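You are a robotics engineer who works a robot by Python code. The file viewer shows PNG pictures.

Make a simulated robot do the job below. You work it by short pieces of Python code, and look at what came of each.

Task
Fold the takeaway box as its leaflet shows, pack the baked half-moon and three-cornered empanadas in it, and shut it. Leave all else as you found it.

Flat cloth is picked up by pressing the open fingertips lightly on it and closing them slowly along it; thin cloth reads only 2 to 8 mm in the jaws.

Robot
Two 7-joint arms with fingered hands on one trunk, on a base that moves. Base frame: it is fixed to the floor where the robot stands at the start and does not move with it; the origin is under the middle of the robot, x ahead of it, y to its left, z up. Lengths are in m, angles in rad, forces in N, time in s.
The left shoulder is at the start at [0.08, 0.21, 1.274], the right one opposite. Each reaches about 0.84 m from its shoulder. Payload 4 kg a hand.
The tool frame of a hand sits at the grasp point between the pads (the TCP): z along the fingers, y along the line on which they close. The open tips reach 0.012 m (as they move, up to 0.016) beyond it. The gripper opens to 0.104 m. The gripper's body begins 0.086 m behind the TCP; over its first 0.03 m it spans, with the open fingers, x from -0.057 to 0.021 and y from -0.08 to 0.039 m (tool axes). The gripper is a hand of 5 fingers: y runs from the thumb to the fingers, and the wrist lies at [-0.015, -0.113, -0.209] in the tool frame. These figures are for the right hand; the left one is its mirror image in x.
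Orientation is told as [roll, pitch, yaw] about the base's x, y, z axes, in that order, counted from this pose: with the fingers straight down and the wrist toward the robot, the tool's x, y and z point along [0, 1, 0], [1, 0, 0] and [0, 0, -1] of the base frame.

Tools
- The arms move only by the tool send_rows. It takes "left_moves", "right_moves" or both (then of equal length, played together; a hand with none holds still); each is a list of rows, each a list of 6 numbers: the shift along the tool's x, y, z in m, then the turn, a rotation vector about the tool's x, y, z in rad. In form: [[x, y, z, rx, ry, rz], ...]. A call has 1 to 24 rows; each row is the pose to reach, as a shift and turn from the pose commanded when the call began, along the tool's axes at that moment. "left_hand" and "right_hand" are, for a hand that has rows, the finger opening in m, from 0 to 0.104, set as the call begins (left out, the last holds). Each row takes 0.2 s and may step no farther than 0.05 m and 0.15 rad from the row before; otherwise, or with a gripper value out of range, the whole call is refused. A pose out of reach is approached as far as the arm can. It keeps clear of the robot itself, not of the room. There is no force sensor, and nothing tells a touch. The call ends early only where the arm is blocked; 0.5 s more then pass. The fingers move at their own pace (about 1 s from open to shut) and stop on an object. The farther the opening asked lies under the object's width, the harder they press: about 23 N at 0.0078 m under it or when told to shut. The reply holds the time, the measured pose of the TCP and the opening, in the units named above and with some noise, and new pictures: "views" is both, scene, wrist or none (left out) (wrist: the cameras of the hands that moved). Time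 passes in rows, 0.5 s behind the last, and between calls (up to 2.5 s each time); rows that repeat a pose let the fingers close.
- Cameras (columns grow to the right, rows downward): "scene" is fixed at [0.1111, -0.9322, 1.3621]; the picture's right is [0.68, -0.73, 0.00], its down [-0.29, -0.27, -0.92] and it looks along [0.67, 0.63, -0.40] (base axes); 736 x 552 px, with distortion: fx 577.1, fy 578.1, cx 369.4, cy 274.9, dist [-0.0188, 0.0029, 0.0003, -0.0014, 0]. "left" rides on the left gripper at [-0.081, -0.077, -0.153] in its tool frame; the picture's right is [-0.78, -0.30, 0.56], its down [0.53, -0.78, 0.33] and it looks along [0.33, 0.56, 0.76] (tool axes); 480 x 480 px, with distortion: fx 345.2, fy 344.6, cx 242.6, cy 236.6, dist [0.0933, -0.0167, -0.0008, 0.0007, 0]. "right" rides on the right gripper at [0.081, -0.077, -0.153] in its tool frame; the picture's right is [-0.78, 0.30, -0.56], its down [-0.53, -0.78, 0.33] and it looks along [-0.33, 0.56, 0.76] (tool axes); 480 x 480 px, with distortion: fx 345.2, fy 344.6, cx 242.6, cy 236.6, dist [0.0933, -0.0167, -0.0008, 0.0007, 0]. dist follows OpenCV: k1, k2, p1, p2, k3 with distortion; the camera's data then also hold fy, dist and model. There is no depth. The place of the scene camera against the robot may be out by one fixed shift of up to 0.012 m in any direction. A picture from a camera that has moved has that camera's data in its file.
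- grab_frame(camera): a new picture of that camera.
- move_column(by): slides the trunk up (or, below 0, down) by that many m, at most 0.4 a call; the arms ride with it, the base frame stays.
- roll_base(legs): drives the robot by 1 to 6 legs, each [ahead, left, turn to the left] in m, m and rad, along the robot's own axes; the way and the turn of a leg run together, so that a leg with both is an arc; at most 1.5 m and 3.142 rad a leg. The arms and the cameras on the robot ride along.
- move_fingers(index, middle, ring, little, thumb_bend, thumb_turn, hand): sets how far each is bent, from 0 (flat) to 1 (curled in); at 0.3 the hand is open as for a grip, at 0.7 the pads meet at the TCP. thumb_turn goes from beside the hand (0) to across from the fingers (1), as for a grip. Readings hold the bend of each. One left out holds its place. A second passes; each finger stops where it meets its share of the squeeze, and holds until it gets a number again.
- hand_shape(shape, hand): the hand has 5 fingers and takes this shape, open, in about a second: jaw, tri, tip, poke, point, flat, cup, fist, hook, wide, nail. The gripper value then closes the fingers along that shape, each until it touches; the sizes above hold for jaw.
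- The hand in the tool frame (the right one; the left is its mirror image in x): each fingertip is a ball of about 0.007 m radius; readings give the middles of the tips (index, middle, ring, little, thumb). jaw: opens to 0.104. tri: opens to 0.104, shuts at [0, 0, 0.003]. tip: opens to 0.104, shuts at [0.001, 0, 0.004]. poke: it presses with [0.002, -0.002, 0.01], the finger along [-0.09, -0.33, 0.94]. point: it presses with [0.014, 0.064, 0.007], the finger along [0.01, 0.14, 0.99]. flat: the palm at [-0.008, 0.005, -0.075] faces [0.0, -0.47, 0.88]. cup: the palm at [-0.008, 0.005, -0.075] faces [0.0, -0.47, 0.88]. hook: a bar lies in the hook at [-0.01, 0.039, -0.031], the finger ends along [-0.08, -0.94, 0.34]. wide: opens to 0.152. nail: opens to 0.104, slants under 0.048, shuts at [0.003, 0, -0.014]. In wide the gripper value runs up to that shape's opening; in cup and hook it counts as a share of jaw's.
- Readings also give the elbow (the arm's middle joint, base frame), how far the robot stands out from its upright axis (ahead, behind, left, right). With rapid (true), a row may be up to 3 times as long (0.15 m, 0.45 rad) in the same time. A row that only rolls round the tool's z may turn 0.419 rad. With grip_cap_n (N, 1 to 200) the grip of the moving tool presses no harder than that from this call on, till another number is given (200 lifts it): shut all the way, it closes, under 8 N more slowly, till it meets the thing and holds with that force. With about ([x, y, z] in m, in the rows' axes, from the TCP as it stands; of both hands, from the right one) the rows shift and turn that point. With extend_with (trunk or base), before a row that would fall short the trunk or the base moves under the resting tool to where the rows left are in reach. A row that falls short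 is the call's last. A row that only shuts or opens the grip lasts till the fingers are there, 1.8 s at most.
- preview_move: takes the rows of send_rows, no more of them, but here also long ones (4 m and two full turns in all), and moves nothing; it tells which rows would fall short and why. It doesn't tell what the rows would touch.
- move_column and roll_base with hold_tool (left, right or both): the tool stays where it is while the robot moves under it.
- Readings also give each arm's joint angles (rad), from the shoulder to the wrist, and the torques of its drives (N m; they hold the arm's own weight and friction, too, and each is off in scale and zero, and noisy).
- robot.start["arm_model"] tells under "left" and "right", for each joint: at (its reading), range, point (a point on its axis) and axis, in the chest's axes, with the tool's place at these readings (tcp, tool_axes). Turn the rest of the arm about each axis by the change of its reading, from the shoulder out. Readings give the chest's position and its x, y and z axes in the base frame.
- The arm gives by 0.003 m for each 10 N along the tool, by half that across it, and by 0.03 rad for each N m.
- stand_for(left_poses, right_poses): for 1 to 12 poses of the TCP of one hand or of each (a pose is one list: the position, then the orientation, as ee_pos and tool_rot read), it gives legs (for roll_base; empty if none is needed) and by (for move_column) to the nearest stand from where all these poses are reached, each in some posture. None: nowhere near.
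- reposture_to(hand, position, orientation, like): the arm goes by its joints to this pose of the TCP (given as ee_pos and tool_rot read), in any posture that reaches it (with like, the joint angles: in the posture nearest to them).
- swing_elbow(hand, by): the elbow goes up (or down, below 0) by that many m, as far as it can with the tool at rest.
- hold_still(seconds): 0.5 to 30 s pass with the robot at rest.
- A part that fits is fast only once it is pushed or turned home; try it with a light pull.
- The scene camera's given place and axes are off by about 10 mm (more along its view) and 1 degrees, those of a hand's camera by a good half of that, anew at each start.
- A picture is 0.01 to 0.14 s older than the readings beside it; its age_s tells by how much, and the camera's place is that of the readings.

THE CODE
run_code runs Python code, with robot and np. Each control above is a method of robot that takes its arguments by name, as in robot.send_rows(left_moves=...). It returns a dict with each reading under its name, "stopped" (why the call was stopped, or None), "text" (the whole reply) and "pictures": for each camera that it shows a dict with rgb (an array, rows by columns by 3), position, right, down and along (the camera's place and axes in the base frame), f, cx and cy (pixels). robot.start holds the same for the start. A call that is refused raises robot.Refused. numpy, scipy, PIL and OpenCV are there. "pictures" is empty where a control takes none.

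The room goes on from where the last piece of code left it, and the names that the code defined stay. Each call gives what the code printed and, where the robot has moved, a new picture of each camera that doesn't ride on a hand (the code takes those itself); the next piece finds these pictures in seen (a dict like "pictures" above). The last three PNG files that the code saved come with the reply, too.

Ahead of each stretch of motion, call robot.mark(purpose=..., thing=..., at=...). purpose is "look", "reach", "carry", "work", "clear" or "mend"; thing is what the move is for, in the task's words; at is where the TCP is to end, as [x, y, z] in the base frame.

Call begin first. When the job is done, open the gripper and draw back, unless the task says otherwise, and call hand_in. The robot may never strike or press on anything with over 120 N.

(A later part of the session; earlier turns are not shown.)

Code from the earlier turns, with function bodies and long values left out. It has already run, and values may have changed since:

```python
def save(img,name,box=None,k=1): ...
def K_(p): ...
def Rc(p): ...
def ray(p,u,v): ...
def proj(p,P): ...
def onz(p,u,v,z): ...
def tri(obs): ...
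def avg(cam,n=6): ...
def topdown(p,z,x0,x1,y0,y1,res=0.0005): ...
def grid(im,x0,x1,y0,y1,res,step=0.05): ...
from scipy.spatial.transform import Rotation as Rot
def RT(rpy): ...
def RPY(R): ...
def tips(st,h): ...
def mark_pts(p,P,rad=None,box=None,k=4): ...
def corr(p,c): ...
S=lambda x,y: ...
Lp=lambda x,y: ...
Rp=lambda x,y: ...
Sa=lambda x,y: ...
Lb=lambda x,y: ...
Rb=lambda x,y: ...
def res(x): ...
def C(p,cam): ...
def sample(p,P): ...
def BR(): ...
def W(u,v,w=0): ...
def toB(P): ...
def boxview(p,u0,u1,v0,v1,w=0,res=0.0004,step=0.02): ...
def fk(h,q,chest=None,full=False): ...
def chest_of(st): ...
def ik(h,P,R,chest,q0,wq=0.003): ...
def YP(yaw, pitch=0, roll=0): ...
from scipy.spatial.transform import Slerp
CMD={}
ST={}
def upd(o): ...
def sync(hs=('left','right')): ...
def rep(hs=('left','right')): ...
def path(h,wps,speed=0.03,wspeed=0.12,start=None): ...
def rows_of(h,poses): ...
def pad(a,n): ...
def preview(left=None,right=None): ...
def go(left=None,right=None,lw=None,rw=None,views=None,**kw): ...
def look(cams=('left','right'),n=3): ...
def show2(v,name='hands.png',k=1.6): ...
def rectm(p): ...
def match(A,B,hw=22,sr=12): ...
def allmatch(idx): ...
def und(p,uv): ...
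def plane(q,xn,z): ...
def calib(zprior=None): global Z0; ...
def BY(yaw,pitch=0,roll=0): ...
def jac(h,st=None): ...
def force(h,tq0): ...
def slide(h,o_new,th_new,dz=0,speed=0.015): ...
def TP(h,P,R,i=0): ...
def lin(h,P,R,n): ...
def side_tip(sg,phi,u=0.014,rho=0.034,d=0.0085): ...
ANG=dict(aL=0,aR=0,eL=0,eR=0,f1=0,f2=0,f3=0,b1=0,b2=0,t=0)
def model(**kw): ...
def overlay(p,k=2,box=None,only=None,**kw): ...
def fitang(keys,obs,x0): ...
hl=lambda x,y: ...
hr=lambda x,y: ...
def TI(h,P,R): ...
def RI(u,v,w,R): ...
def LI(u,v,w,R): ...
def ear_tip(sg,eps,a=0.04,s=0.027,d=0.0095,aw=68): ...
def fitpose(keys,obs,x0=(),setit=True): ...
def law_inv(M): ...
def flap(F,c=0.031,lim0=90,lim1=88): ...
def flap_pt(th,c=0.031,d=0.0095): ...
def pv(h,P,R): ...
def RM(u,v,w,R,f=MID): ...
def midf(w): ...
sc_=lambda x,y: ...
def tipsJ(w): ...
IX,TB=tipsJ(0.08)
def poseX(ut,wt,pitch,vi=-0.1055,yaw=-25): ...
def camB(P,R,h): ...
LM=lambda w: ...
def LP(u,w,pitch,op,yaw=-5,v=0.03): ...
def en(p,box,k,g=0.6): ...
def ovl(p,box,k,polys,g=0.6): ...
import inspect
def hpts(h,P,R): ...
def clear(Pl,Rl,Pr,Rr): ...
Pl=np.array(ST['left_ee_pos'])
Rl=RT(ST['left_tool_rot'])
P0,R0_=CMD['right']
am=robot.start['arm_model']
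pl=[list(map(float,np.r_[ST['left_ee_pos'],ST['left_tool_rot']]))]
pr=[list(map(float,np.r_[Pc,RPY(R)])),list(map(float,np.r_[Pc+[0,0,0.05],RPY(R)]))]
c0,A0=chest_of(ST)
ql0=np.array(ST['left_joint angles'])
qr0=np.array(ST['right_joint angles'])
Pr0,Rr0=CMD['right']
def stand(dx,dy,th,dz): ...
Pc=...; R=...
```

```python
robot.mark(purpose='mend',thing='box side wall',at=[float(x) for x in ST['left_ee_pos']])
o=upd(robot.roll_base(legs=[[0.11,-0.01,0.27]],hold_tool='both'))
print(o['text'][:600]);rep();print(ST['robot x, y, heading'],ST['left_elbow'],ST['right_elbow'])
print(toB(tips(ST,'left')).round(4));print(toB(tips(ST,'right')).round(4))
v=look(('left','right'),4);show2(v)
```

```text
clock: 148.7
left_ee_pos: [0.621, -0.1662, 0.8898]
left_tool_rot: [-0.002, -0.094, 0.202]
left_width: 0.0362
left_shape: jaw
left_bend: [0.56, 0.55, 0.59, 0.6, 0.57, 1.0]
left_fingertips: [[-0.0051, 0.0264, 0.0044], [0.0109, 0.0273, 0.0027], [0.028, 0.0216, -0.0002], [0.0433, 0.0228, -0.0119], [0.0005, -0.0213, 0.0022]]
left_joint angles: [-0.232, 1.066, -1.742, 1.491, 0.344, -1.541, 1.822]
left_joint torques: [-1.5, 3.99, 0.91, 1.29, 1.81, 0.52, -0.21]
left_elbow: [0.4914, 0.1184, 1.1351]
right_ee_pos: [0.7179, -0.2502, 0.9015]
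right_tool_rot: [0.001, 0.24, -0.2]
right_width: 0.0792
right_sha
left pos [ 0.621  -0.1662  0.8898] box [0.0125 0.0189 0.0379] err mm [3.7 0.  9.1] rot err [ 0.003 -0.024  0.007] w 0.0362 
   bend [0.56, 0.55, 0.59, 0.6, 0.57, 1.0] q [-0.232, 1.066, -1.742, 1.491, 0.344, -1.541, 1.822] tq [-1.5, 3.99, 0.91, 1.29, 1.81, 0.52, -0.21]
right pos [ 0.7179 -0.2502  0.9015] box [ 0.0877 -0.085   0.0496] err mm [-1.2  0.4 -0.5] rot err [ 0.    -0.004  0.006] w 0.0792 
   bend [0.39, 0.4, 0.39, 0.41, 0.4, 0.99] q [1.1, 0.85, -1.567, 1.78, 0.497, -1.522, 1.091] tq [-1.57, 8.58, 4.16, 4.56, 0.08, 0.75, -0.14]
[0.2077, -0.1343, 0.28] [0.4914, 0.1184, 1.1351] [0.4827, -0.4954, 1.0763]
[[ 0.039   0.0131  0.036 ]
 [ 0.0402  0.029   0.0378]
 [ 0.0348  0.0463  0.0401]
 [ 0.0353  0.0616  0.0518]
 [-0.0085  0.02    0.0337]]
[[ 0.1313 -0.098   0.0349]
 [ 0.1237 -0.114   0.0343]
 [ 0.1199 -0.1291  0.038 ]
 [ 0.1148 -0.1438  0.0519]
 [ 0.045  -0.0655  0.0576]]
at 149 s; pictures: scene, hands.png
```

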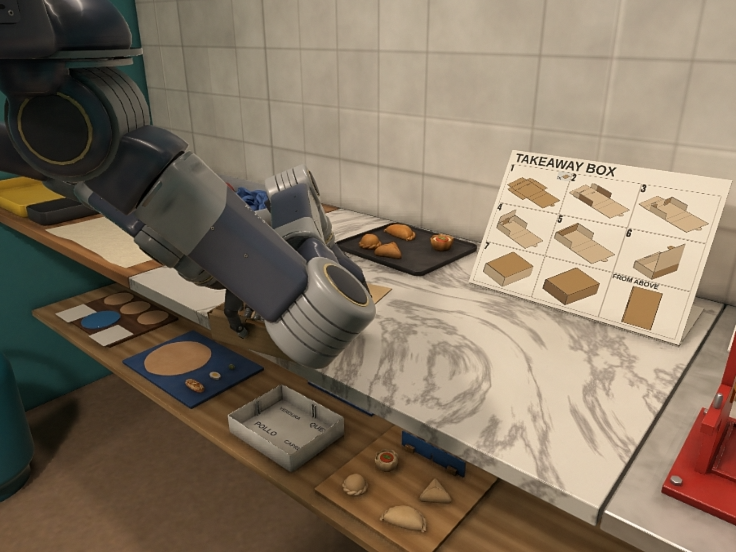

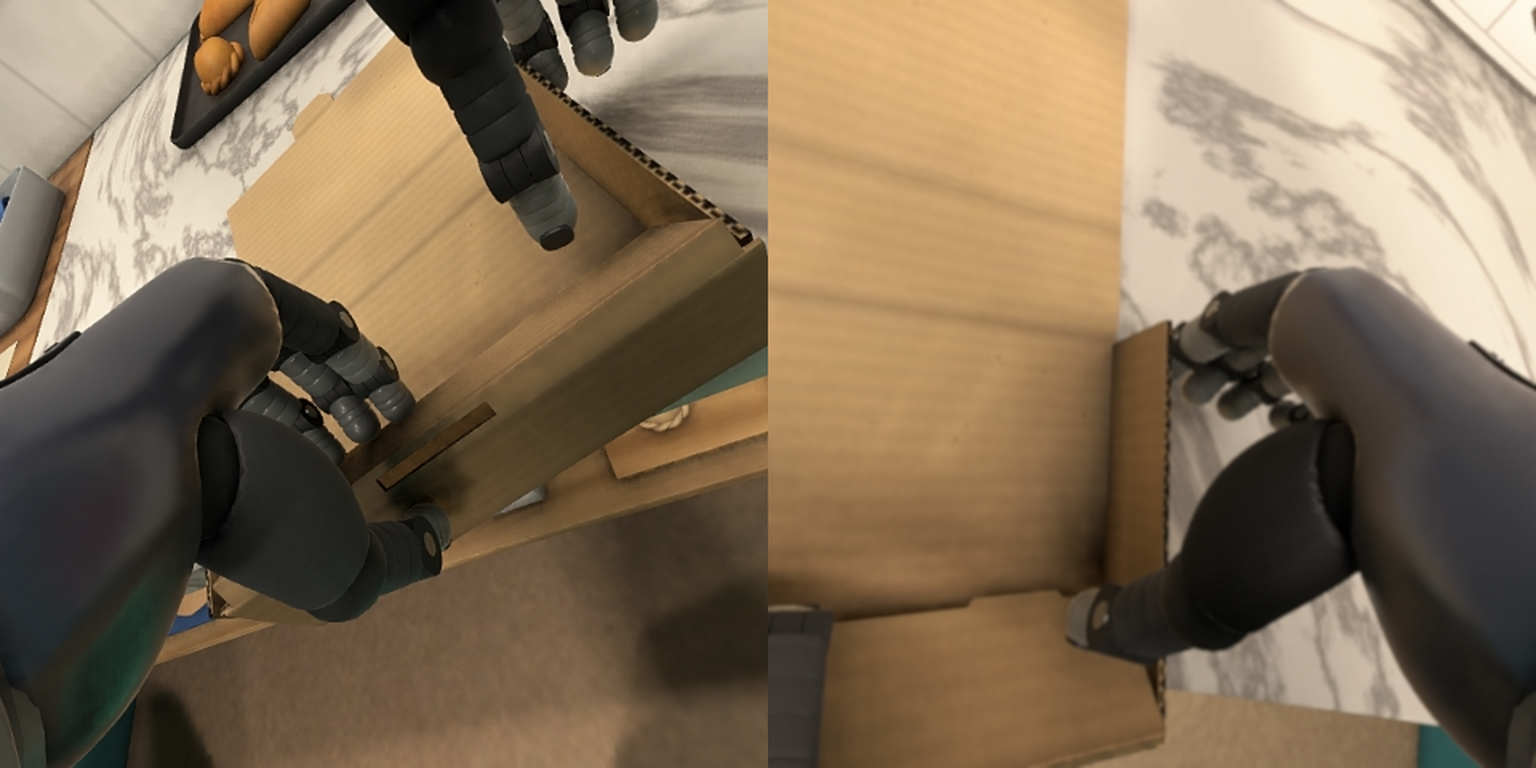

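```python
ANG.update(f2=65,f3=66,aL=83,aR=91)
save(np.hstack([overlay(v['left'],1.6),overlay(v['right'],1.6)]),'o.png')
c=en(v['left'],(390,110,480,200),8,0.6);b=en(v['left'],(110,320,200,410),8,0.5);save(np.hstack([b,c]),'c.png')
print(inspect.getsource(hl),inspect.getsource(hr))
```

```text
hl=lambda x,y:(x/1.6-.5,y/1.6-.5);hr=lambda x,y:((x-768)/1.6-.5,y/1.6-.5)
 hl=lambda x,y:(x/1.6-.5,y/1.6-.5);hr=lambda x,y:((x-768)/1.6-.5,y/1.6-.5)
at 149 s; pictures: o.png, c.png
```

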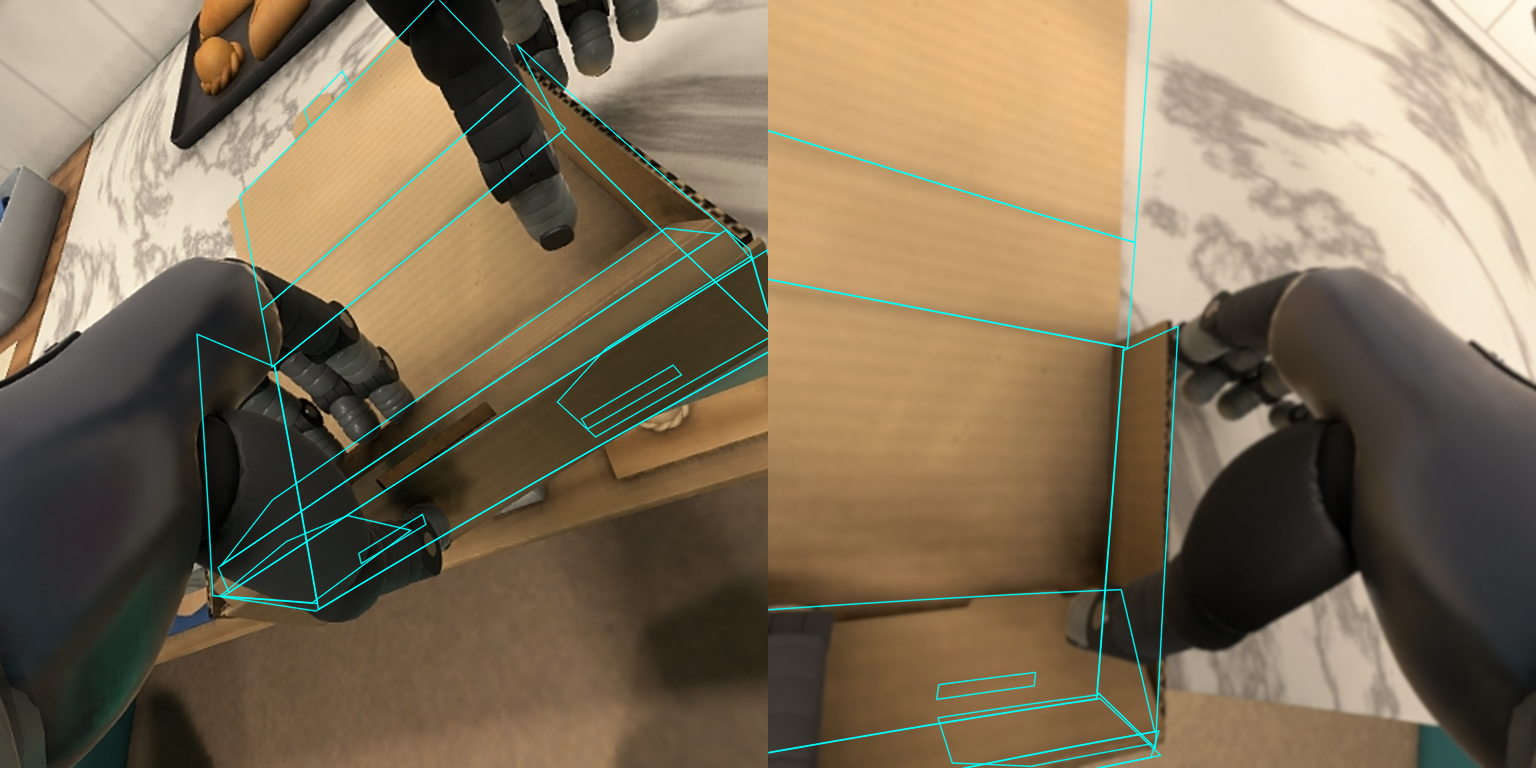

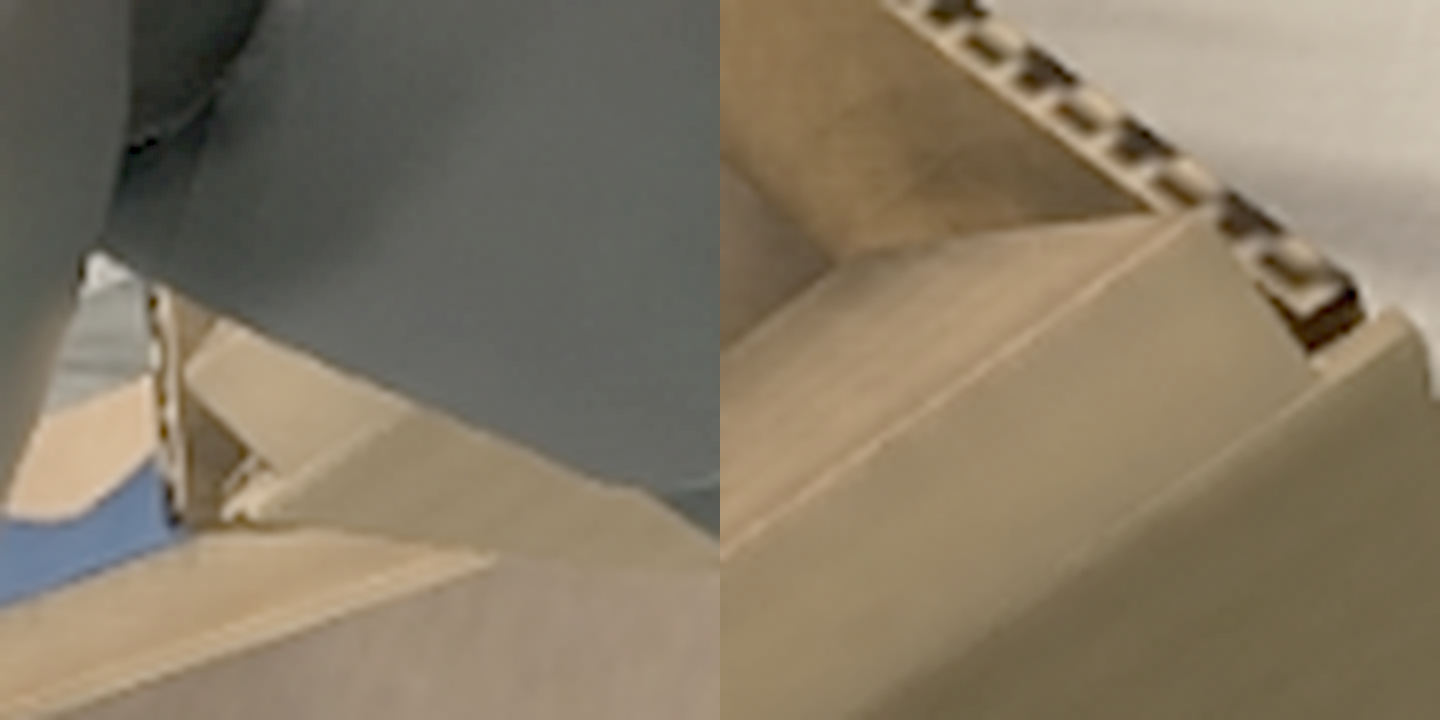

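```python
L,Rr_=v['left'],v['right']
obs=[(L,'lid',3,hl(228,212)),(L,'front',2,(474.5,149)),(L,'front',3,(138.5,384)),(L,'strip',2,(450.1,136)),(L,'strip',3,(132.6,366.4)),(L,'wallL',1,(131.5,385)),(L,'wallR',1,(465.1,147)),(Rr_,'base',2,hr(1116,345)),(Rr_,'wallR',2,hr(1169,322))]
fitpose(['aL','aR','f2','f1'],obs,[83,92,65,90])
Pl=np.array(ST['left_ee_pos']);Rl=RT(ST['left_tool_rot']);P0,R0_=CMD['right']
print(toB(tips(ST,'left')).round(4));print(toB(tips(ST,'right')).round(4))
for yaw,pitch,roll in((85,0,15),(80,-8,15),(88,-8,10)):
    R=BY(yaw,pitch,roll);Pa=W(0.125,0.122,0.08)-R@IX;Pb=W(0.125,0.120,0.034)-R@IX;Pc=W(0.125,0.110,0.034)-R@IX
    Rm=Slerp([0,1],Rot.from_matrix([R0_,R]))(0.65).as_matrix()
    pp=path('right',[(P0+BR()@np.array([0.015,-0.006,0.045]),R0_),(W(0.15,-0.02,0.10),Rm),(Pa,R),(Pb,R),(Pc,R)])
    print(yaw,pitch,roll,min(clear(Pl,Rl,*q) for q in pp));preview(right=pp)
```

```text
o [ 0.6112 -0.1887  0.8519] th 15.76 {'aL': np.float64(80.4), 'aR': np.float64(89.9), 'f2': np.float64(42.5), 'f1': np.float64(91.0)} [ 0.   0.   0.3  0.9  1.1 -2.1  0.9  0.9  0.2 -0.5 -0.1 -0.1  2.6  2.4 -2.7 -3.  -1.4 -2.5]
[[ 0.0418  0.0119  0.036 ]
 [ 0.0437  0.0278  0.0378]
 [ 0.039   0.0453  0.0401]
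 [ 0.0402  0.0606  0.0518]
 [-0.0054  0.021   0.0337]]
[[ 0.1289 -0.1032  0.0349]
 [ 0.1206 -0.1188  0.0343]
 [ 0.1161 -0.1337  0.038 ]
 [ 0.1103 -0.1482  0.0519]
 [ 0.0442 -0.0668  0.0576]]
85 0 15 (np.float64(0.049), 2, 0)
right 20 every row is in reach
right fingertips at the last pose, as now bent (base frame): [[0.7, -0.048, 0.886], [0.716, -0.045, 0.882], [0.732, -0.04, 0.881], [0.75, -0.038, 0.891], [0.724, -0.14, 0.885]]
80 -8 15 (np.float64(0.039), 2, 0)
right 20 every row is in reach
right fingertips at the last pose, as now bent (base frame): [[0.7, -0.048, 0.886], [0.716, -0.045, 0.882], [0.733, -0.043, 0.881], [0.751, -0.043, 0.891], [0.716, -0.141, 0.872]]
88 -8 10 (np.float64(0.044), 2, 0)
right 21 every row is in reach
right fingertips at the last pose, as now bent (base frame): [[0.7, -0.048, 0.886], [0.716, -0.043, 0.883], [0.732, -0.038, 0.884], [0.749, -0.037, 0.895], [0.729, -0.137, 0.873]]
at 149 s; pictures: scene
```

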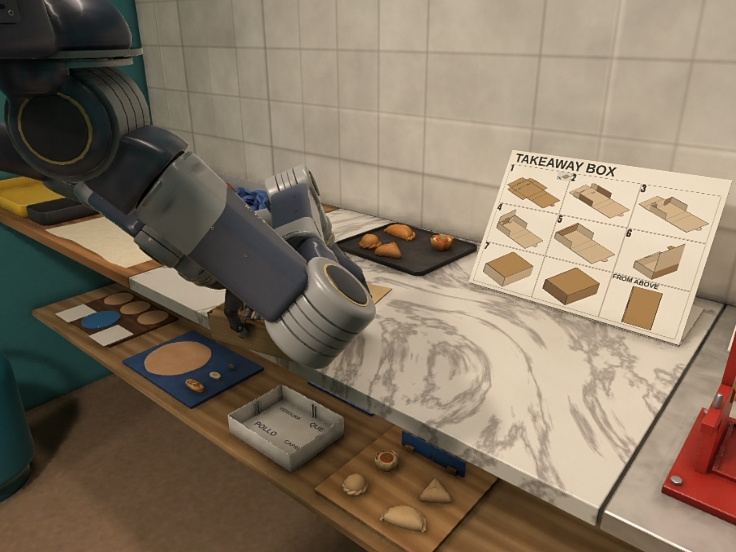

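```python
R=BY(85,0,15);Pa=W(0.125,0.124,0.08)-R@IX;Pb=W(0.125,0.120,0.036)-R@IX;Pc=W(0.125,0.112,0.034)-R@IX
Rm=Slerp([0,1],Rot.from_matrix([R0_,R]))(0.65).as_matrix()
pp=path('right',[(P0+BR()@np.array([0.015,-0.006,0.045]),R0_),(W(0.15,-0.02,0.10),Rm),(Pa,R),(Pb,R,0.02),(Pc,R,0.008)])
robot.mark(purpose='mend',thing='box left side wall',at=[float(x) for x in Pc])
o=go(right=pp);rep()
print(toB(tips(ST,'left')).round(4));print(toB(tips(ST,'right')).round(4))
v=look(('left','right'),4);show2(v)
c=en(v['left'],(390,110,480,200),8,0.6);b=en(v['left'],(110,320,200,410),8,0.5);save(np.hstack([b,c]),'c.png')
```

```text
left pos [ 0.62   -0.1671  0.89  ] box [0.0143 0.0184 0.0381] err mm [ 2.7 -0.9  9.3] rot err [ 0.003 -0.027  0.007] w 0.0343 
   bend [0.57, 0.56, 0.6, 0.6, 0.57, 1.0] q [-0.234, 1.066, -1.742, 1.492, 0.34, -1.546, 1.824] tq [-0.32, 9.82, 3.52, 1.6, -0.4, -0.14, -0.05]
right pos [ 0.7175 -0.0914  0.8871] box [0.1287 0.0647 0.0352] err mm [ 0.9  0.3 -1.1] rot err [-0.002 -0.007  0.006] w 0.0791 
   bend [0.39, 0.4, 0.39, 0.41, 0.4, 0.99] q [0.511, 0.99, -1.265, 0.979, 1.613, -1.386, -1.093] tq [-0.57, 13.46, 4.65, 3.92, 0.98, 0.1, -0.05]
[[ 0.0379  0.0111  0.0367]
 [ 0.0401  0.0286  0.0362]
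 [ 0.0364  0.0448  0.04  ]
 [ 0.038   0.0596  0.0525]
 [-0.007   0.0197  0.0339]]
[[0.1255 0.1124 0.0332]
 [0.1425 0.111  0.0281]
 [0.1584 0.1115 0.0284]
 [0.1767 0.1082 0.0379]
 [0.1241 0.0175 0.032 ]]
at 154 s; pictures: scene, hands.png, c.png
```

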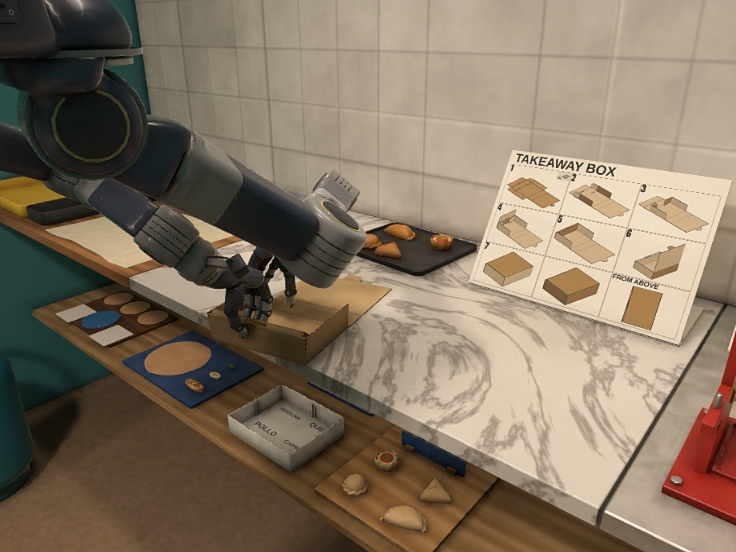

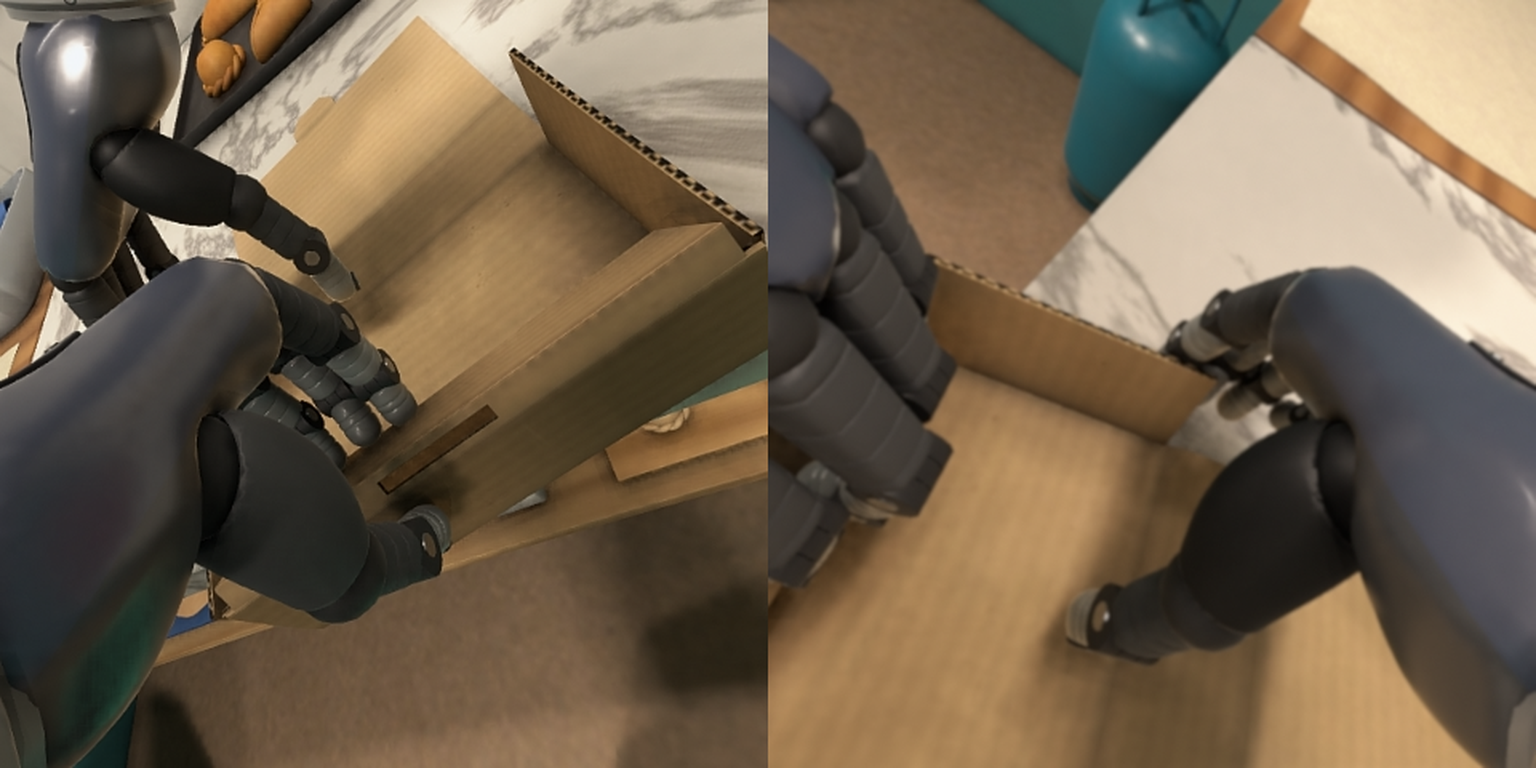

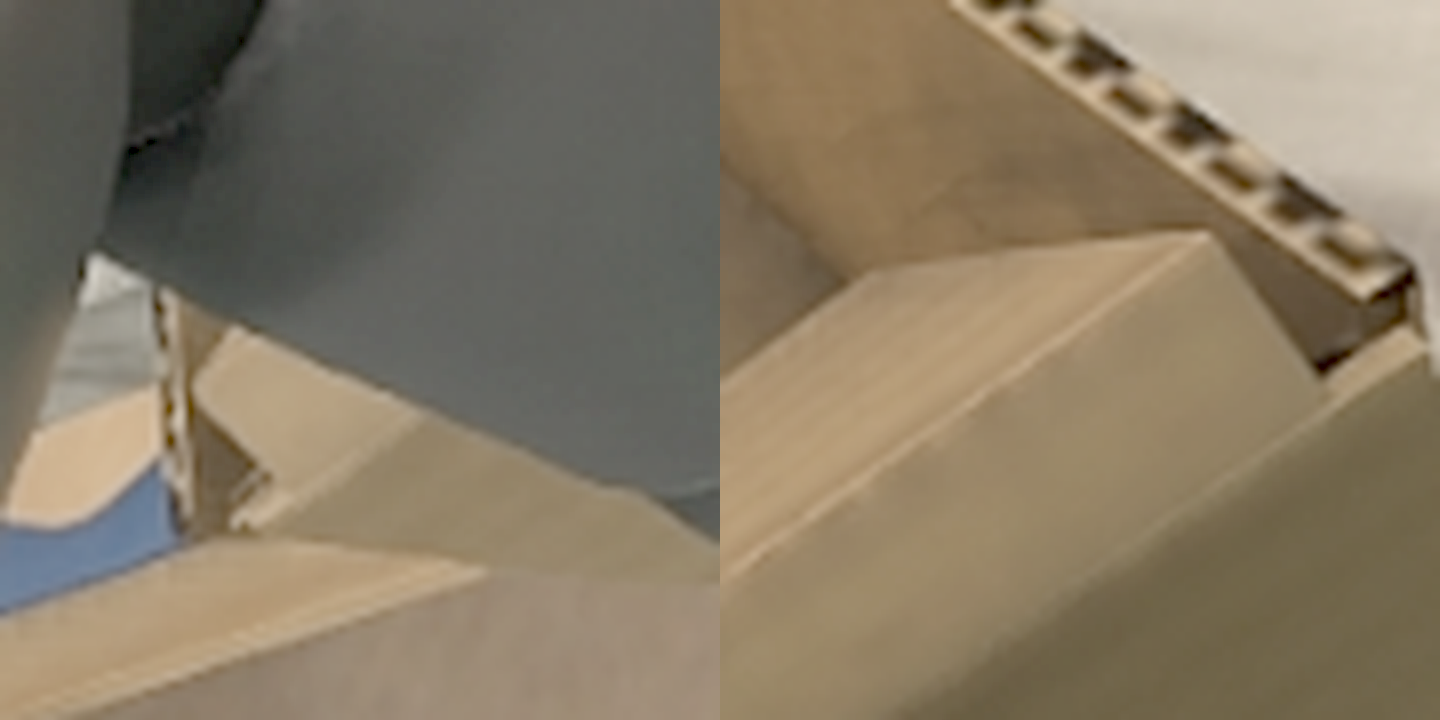

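```python
P,R=CMD['right'];Pn=P+BR()@np.array([0,-0.011,0])
robot.mark(purpose='mend',thing='box left side wall',at=[float(x) for x in Pn])
o=go(right=path('right',[(Pn,R,0.004)]));rep()
def st():
    global v
    print('L',toB(tips(ST,'left')).round(4).tolist());print('R',toB(tips(ST,'right')).round(4).tolist())
    v=look(('left','right'),4);show2(v)
    c=en(v['left'],(390,110,480,200),8,0.6);b=en(v['left'],(110,320,200,410),8,0.5);save(np.hstack([b,c]),'c.png')
st()
```

```text
left pos [ 0.6203 -0.1672  0.8892] box [0.0146 0.0182 0.0373] err mm [ 3.  -1.   8.5] rot err [ 0.004 -0.025  0.007] w 0.0349 
   bend [0.58, 0.57, 0.6, 0.61, 0.57, 1.0] q [-0.236, 1.066, -1.74, 1.492, 0.342, -1.545, 1.822] tq [0.35, 10.38, 3.7, 1.12, -0.5, -0.54, -0.03]
right pos [ 0.7179 -0.1006  0.8879] box [0.1266 0.0558 0.036 ] err mm [-1.6  1.7 -0.3] rot err [ 0.001 -0.009  0.004] w 0.0791 
   bend [0.39, 0.39, 0.39, 0.41, 0.4, 0.99] q [0.536, 0.984, -1.265, 0.988, 1.609, -1.396, -1.105] tq [0.28, 12.82, 3.9, 3.3, 0.48, -0.44, -0.09]
L [[0.0387, 0.0102, 0.0373], [0.0394, 0.0274, 0.0361], [0.0367, 0.0447, 0.0392], [0.0376, 0.0597, 0.0511], [-0.0068, 0.0196, 0.0332]]
R [[0.1236, 0.1052, 0.0348], [0.1399, 0.1027, 0.0298], [0.1564, 0.1025, 0.0294], [0.1747, 0.0992, 0.0389], [0.1219, 0.0085, 0.0327]]
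at 155 s; pictures: scene, hands.png, c.png
```

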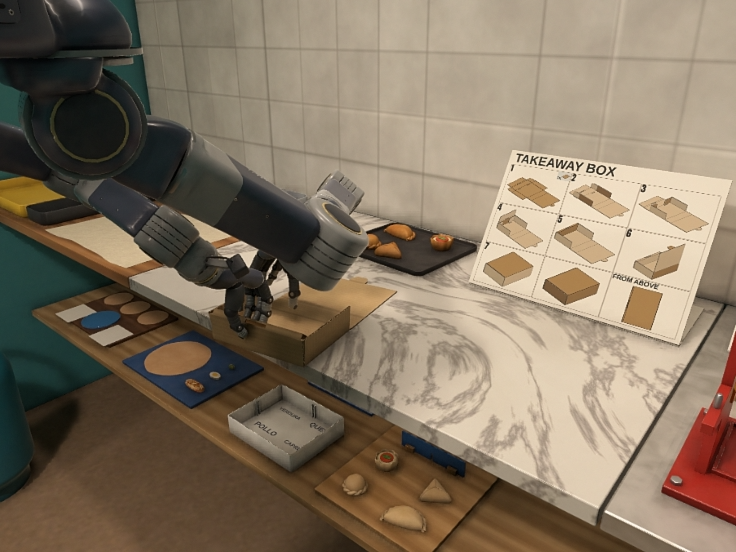

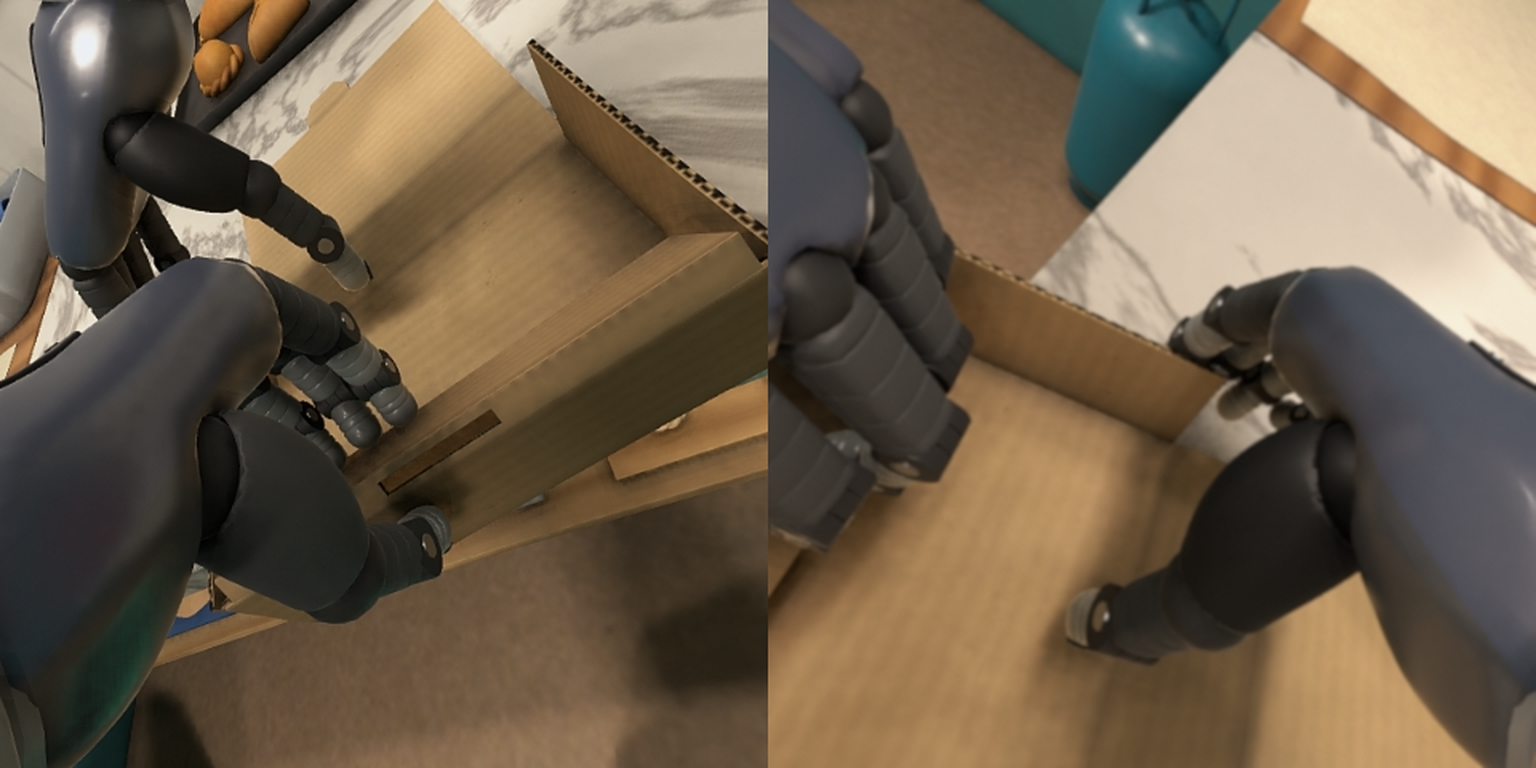

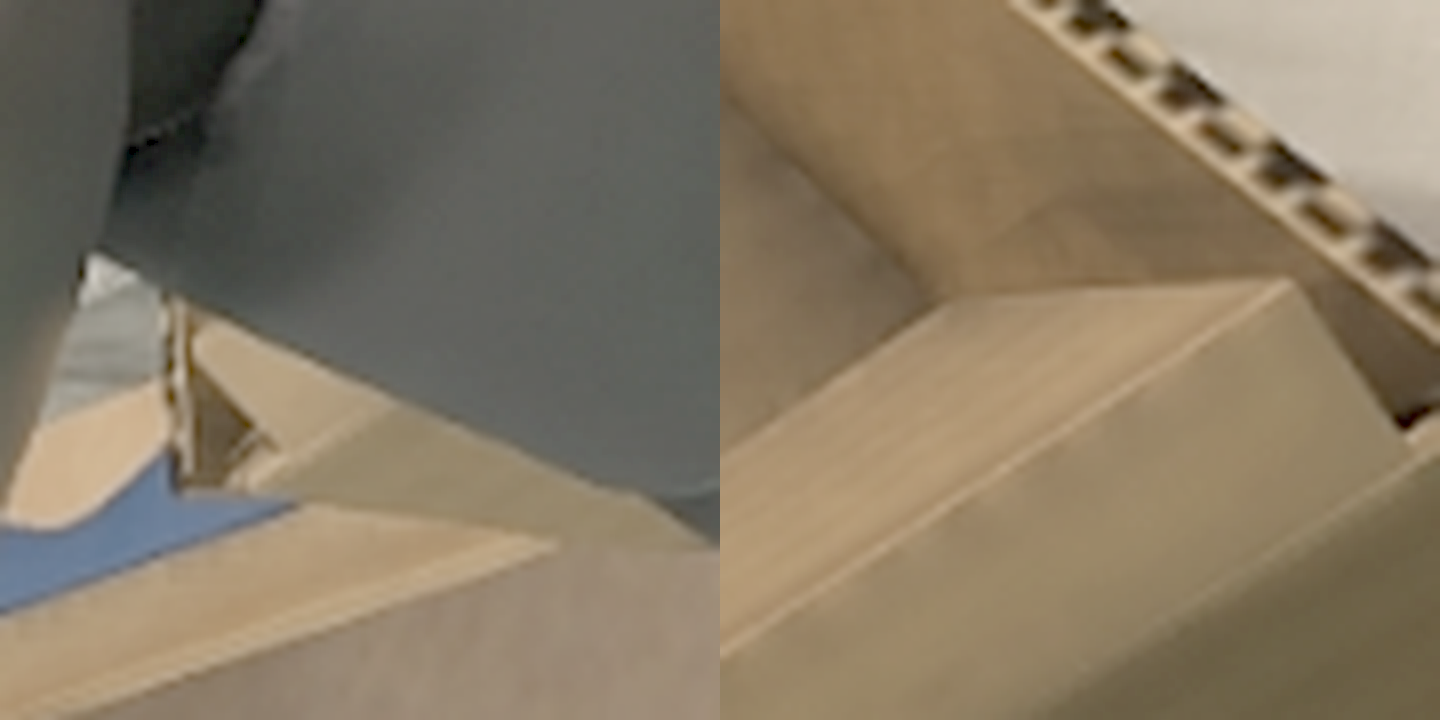

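```python
L,Rr_=v['left'],v['right']
obs=[(L,'lid',3,hl(244,205)),(L,'lid',2,hl(436,1)),(L,'front',3,(139,380.3)),(L,'strip',2,(460.5,144.5)),(L,'strip',3,(133.6,362.5)),(L,'wallL',1,(132,380.8)),(L,'wallR',2,hl(531,42)),(Rr_,'base',3,hr(1174,442)),(Rr_,'wallL',2,hr(1226,376))]
fitpose(['aL','aR','f2','f1'],obs,[83,88,55,90])
print('L',toB(tips(ST,'left')).round(4).tolist());print('R',toB(tips(ST,'right')).round(4).tolist())
save(np.hstack([overlay(L,1.6),overlay(Rr_,1.6)]),'o.png')
print(toB(CMD['left'][0]),toB(CMD['right'][0]),LM(0.028),LM(0.036),LM(0.008))
```

```text
o [ 0.6094 -0.1906  0.8519] th 13.41 {'aL': np.float64(81.0), 'aR': np.float64(86.0), 'f2': np.float64(55.0), 'f1': np.float64(90.6)} [-4.3 -3.2 -0.7 -0.8 -1.2  0.2 -0.2  0.1 -0.1  0.1 -1.9  1.2 -2.1 -2.5 -1.8  1.7 -2.1  2. ]
L [[0.0405, 0.0132, 0.0373], [0.0405, 0.0304, 0.0361], [0.037, 0.0475, 0.0392], [0.0374, 0.0627, 0.0511], [-0.0054, 0.0207, 0.0332]]
R [[0.1215, 0.1116, 0.0348], [0.1378, 0.1098, 0.0298], [0.1543, 0.1102, 0.0294], [0.1727, 0.1077, 0.0389], [0.1237, 0.0149, 0.0327]]
[0.0134 0.0218 0.0288] [0.1276 0.0604 0.0363] [0.011  0.0209 0.0042] [0.011  0.0249 0.0043] [0.011  0.011  0.0041]
at 155 s; pictures: o.png
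```

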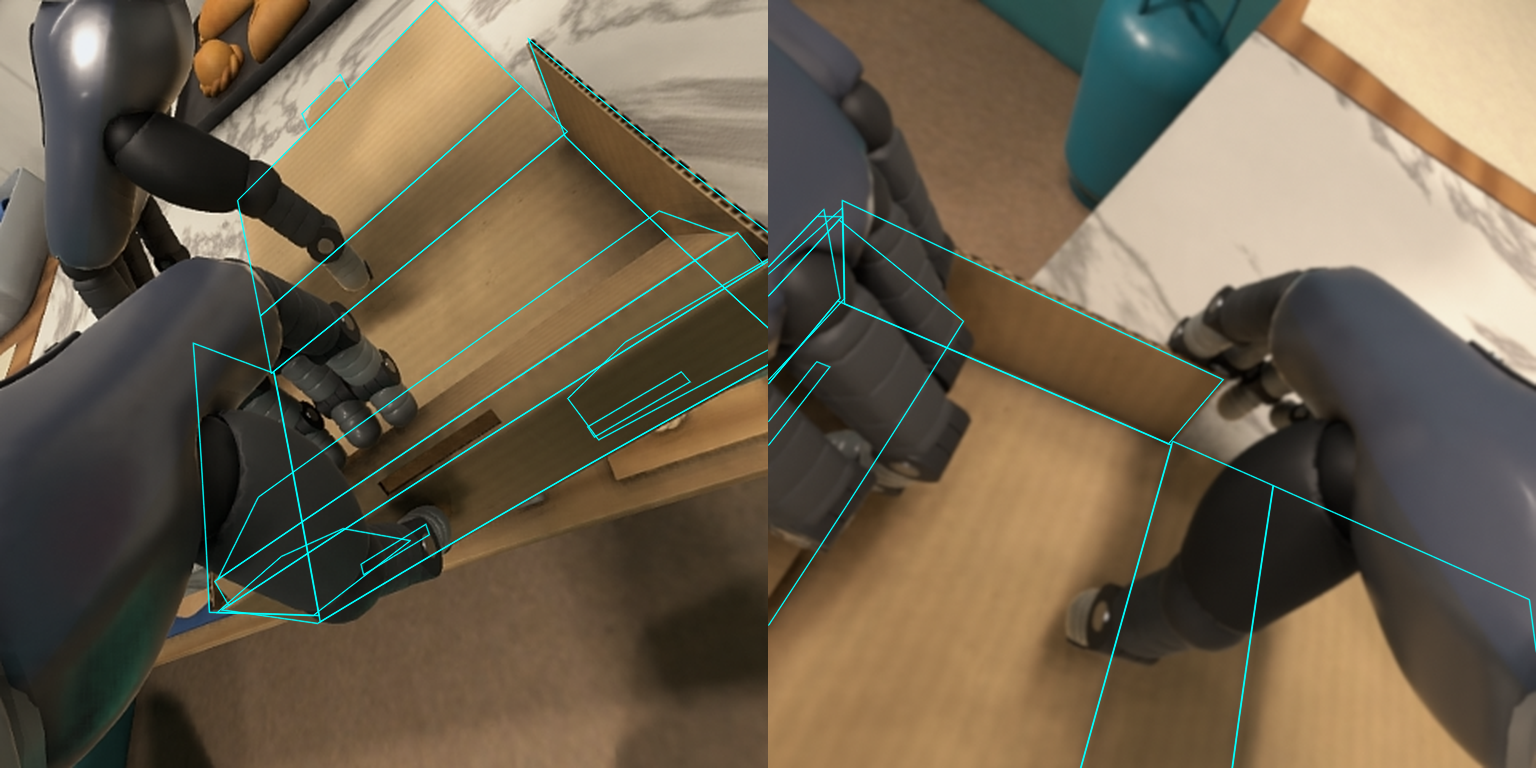

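```python
from scipy.optimize import brentq
def poseL(vi,wi,wt,op=0.08,ui=0.122,yaw=87,roll=15):
    d=(0.08-op)/2;ix=IX-[0,d,0];tb=TB+[0,d,0]
    pt=brentq(lambda p:(BY(yaw,p,roll)@(ix-tb))[2]-(wi-wt),-40,20);R=BY(yaw,pt,roll)
    return W(ui,vi,wi)-R@ix,R
P1,R1=poseL(0.111,0.030,0.001)
print(clear(Pl,Rl,P1,R1),toB(P1+R1@TB))
robot.mark(purpose='mend',thing='box left side wall',at=[float(x) for x in P1])
o=go(right=path('right',[(P1,R1,0.008)]));rep(['right'])
print('R',toB(tips(ST,'right')).round(4).tolist())
P,R=CMD['left'];Pn=P+[0,0,0.0075]
o=go(left=path('left',[(Pn,R,0.004)]),lw=0.036);rep()
st()
```

```text
(np.float64(0.051), 4, 2) [0.1235 0.0217 0.001 ]
right pos [ 0.7192 -0.0963  0.8784] box [0.1287 0.0662 0.0265] err mm [2.  1.3 8.8] rot err [-0.022 -0.017  0.01 ] w 0.0797 
   bend [0.38, 0.39, 0.39, 0.4, 0.4, 0.98] q [0.552, 0.881, -1.129, 0.833, 1.766, -1.433, -1.41] tq [-0.42, 6.09, -0.72, -0.53, -1.9, 0.74, -0.49]
R [[0.1233, 0.1127, 0.0383], [0.1403, 0.1125, 0.0336], [0.1565, 0.114, 0.0343], [0.1753, 0.1082, 0.0428], [0.1256, 0.0191, 0.011]]
left pos [ 0.6193 -0.164   0.8961] box [0.0158 0.0235 0.0442] err mm [2.  2.2 7.9] rot err [ 0.004 -0.026  0.009] w 0.0341 
   bend [0.56, 0.55, 0.59, 0.6, 0.58, 1.0] q [-0.225, 1.075, -1.73, 1.504, 0.349, -1.552, 1.81] tq [0.25, 10.59, 3.84, 1.2, -0.61, -0.37, -0.06]
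right pos [ 0.7194 -0.0985  0.8785] box [0.1284 0.0641 0.0266] err mm [ 2.2 -0.9  8.9] rot err [-0.025 -0.019  0.001] w 0.0828 
   bend [0.39, 0.39, 0.39, 0.4, 0.37, 0.98] q [0.56, 0.88, -1.131, 0.845, 1.759, -1.431, -1.401] tq [-1.34, 5.77, -0.51, 0.27, -1.56, 1.14, -0.64]
L [[0.0409, 0.0172, 0.0422], [0.0434, 0.0332, 0.0431], [0.0385, 0.0515, 0.0466], [0.0385, 0.066, 0.0586], [-0.0089, 0.0238, 0.0387]]
R [[0.1235, 0.1099, 0.0376], [0.1404, 0.1103, 0.0336], [0.1565, 0.1116, 0.0343], [0.1753, 0.1057, 0.0428], [0.1246, 0.0204, 0.0095]]
at 158 s; pictures: scene, hands.png, c.png
```

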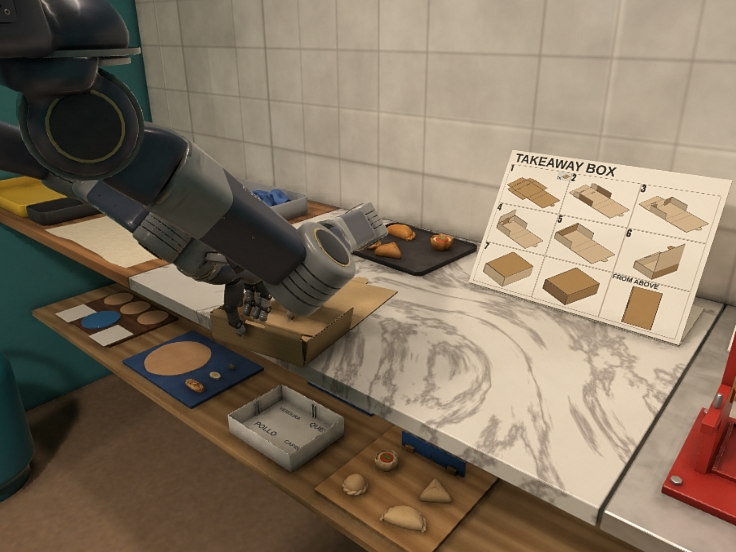

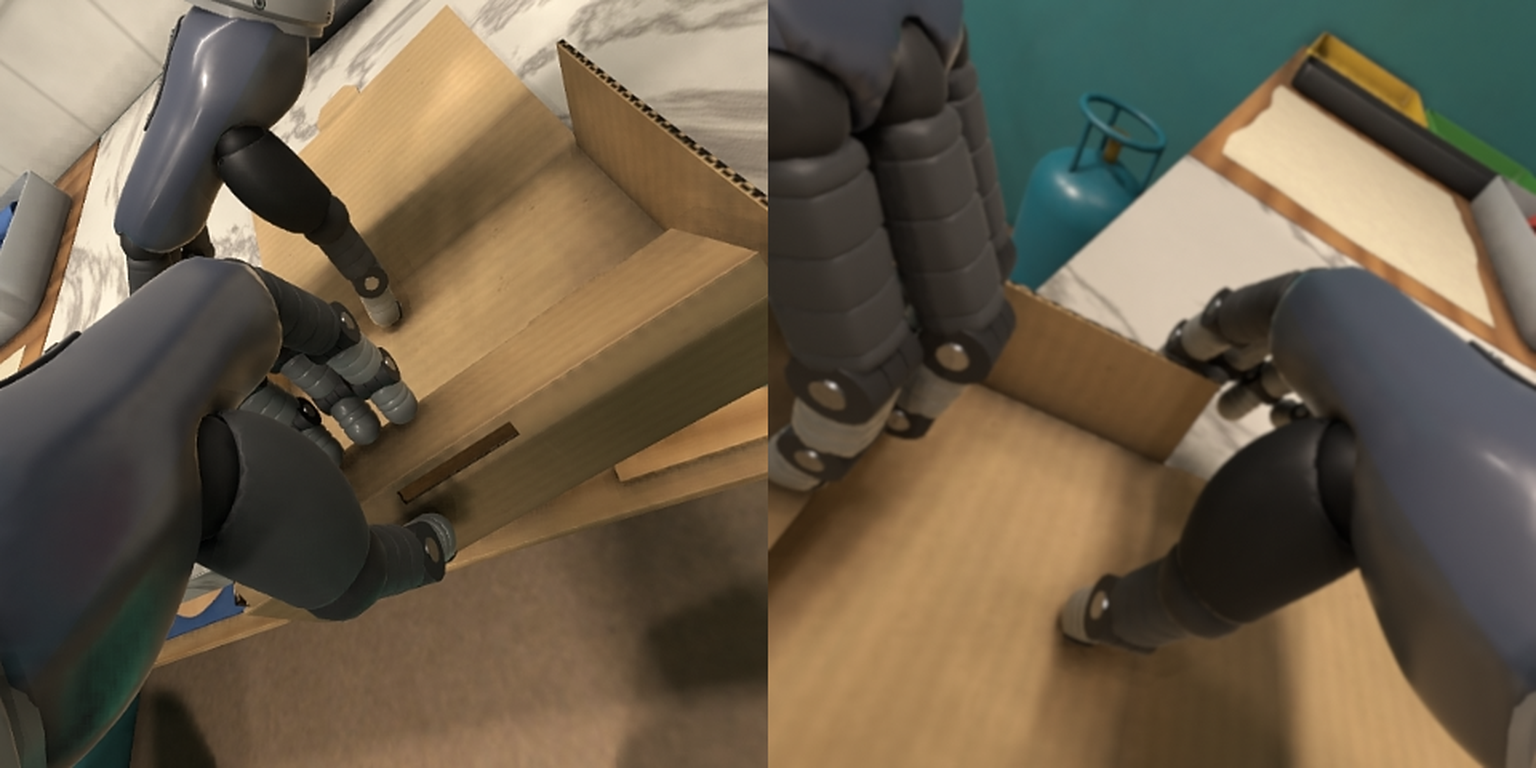

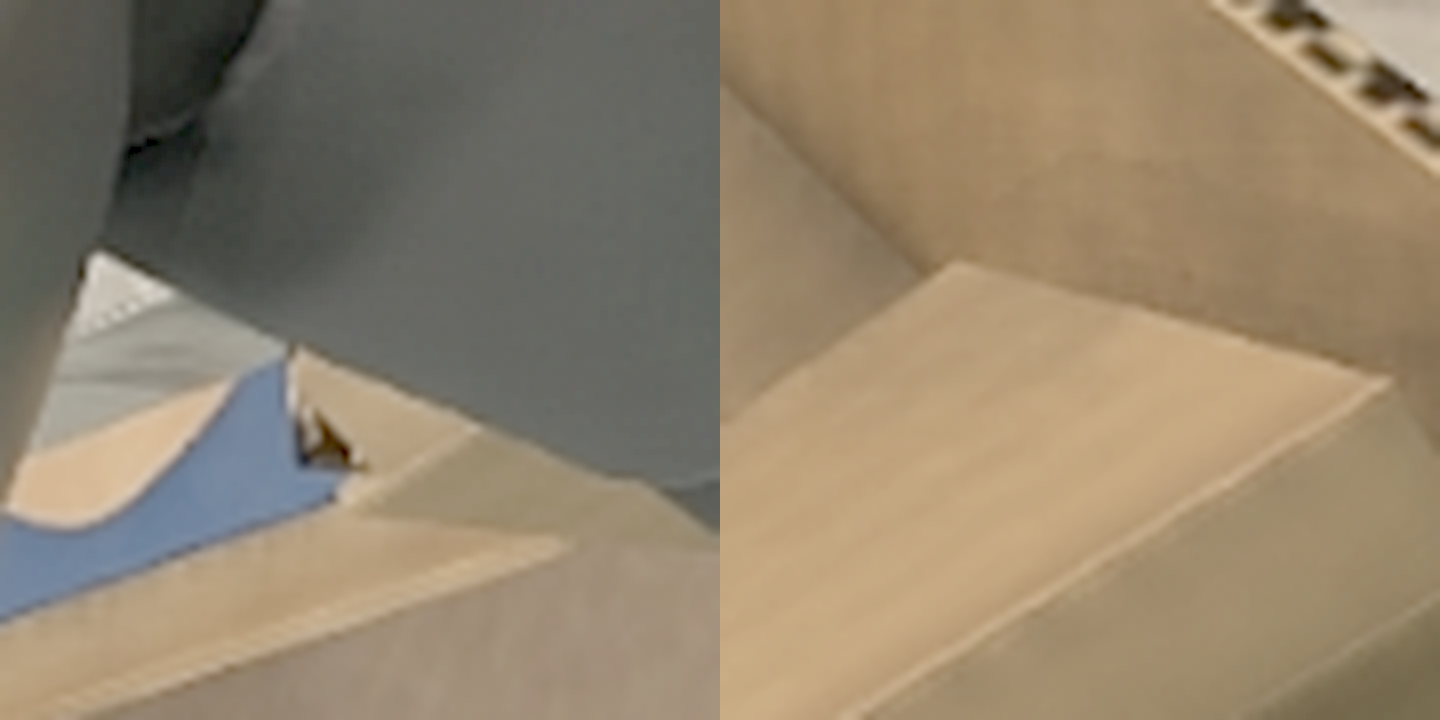

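```python
L,Rr_=v['left'],v['right']
obs=[(L,'lid',2,hl(446,6)),(L,'front',3,(151.5,381.5)),(L,'strip',2,(473.2,157.3)),(L,'inner',2,(419.3,142)),(L,'wallL',1,(148.5,377.5)),(L,'wallR',2,hl(559,42)),(L,'base',2,hl(577,146)),(Rr_,'base',3,hr(1167,465)),(Rr_,'wallL',2,hr(1220,385))]
fitpose(['aL','aR','f2','f1','f3'],obs,[88,80,50,85,75])
print('L',toB(tips(ST,'left')).round(4).tolist());print('R',toB(tips(ST,'right')).round(4).tolist())
save(np.hstack([overlay(L,1.6),overlay(Rr_,1.6)]),'o.png')
s=look(('scene',),4)['scene'];save(en(s,(195,265,405,385),6,0.7),'s.png')
```

```text
o [ 0.6087 -0.1911  0.8519] th 12.95 {'aL': np.float64(86.8), 'aR': np.float64(78.1), 'f2': np.float64(38.4), 'f1': np.float64(89.0), 'f3': np.float64(83.9)} [ 0.8  0.5 -0.9 -0.1 -1.1  1.   1.9 -1.2 -0.5 -1.1 -0.6 -0.9 -1.3 -0.9 -2.4  0.2 -0.4 -0.3]
L [[0.0415, 0.0179, 0.0422], [0.0438, 0.034, 0.0431], [0.0389, 0.0522, 0.0466], [0.0387, 0.0667, 0.0586], [-0.0083, 0.0241, 0.0387]]
R [[0.1234, 0.1113, 0.0376], [0.1402, 0.1118, 0.0336], [0.1564, 0.1133, 0.0343], [0.1752, 0.1075, 0.0428], [0.1252, 0.0219, 0.0095]]
at 158 s; pictures: o.png, s.png
```

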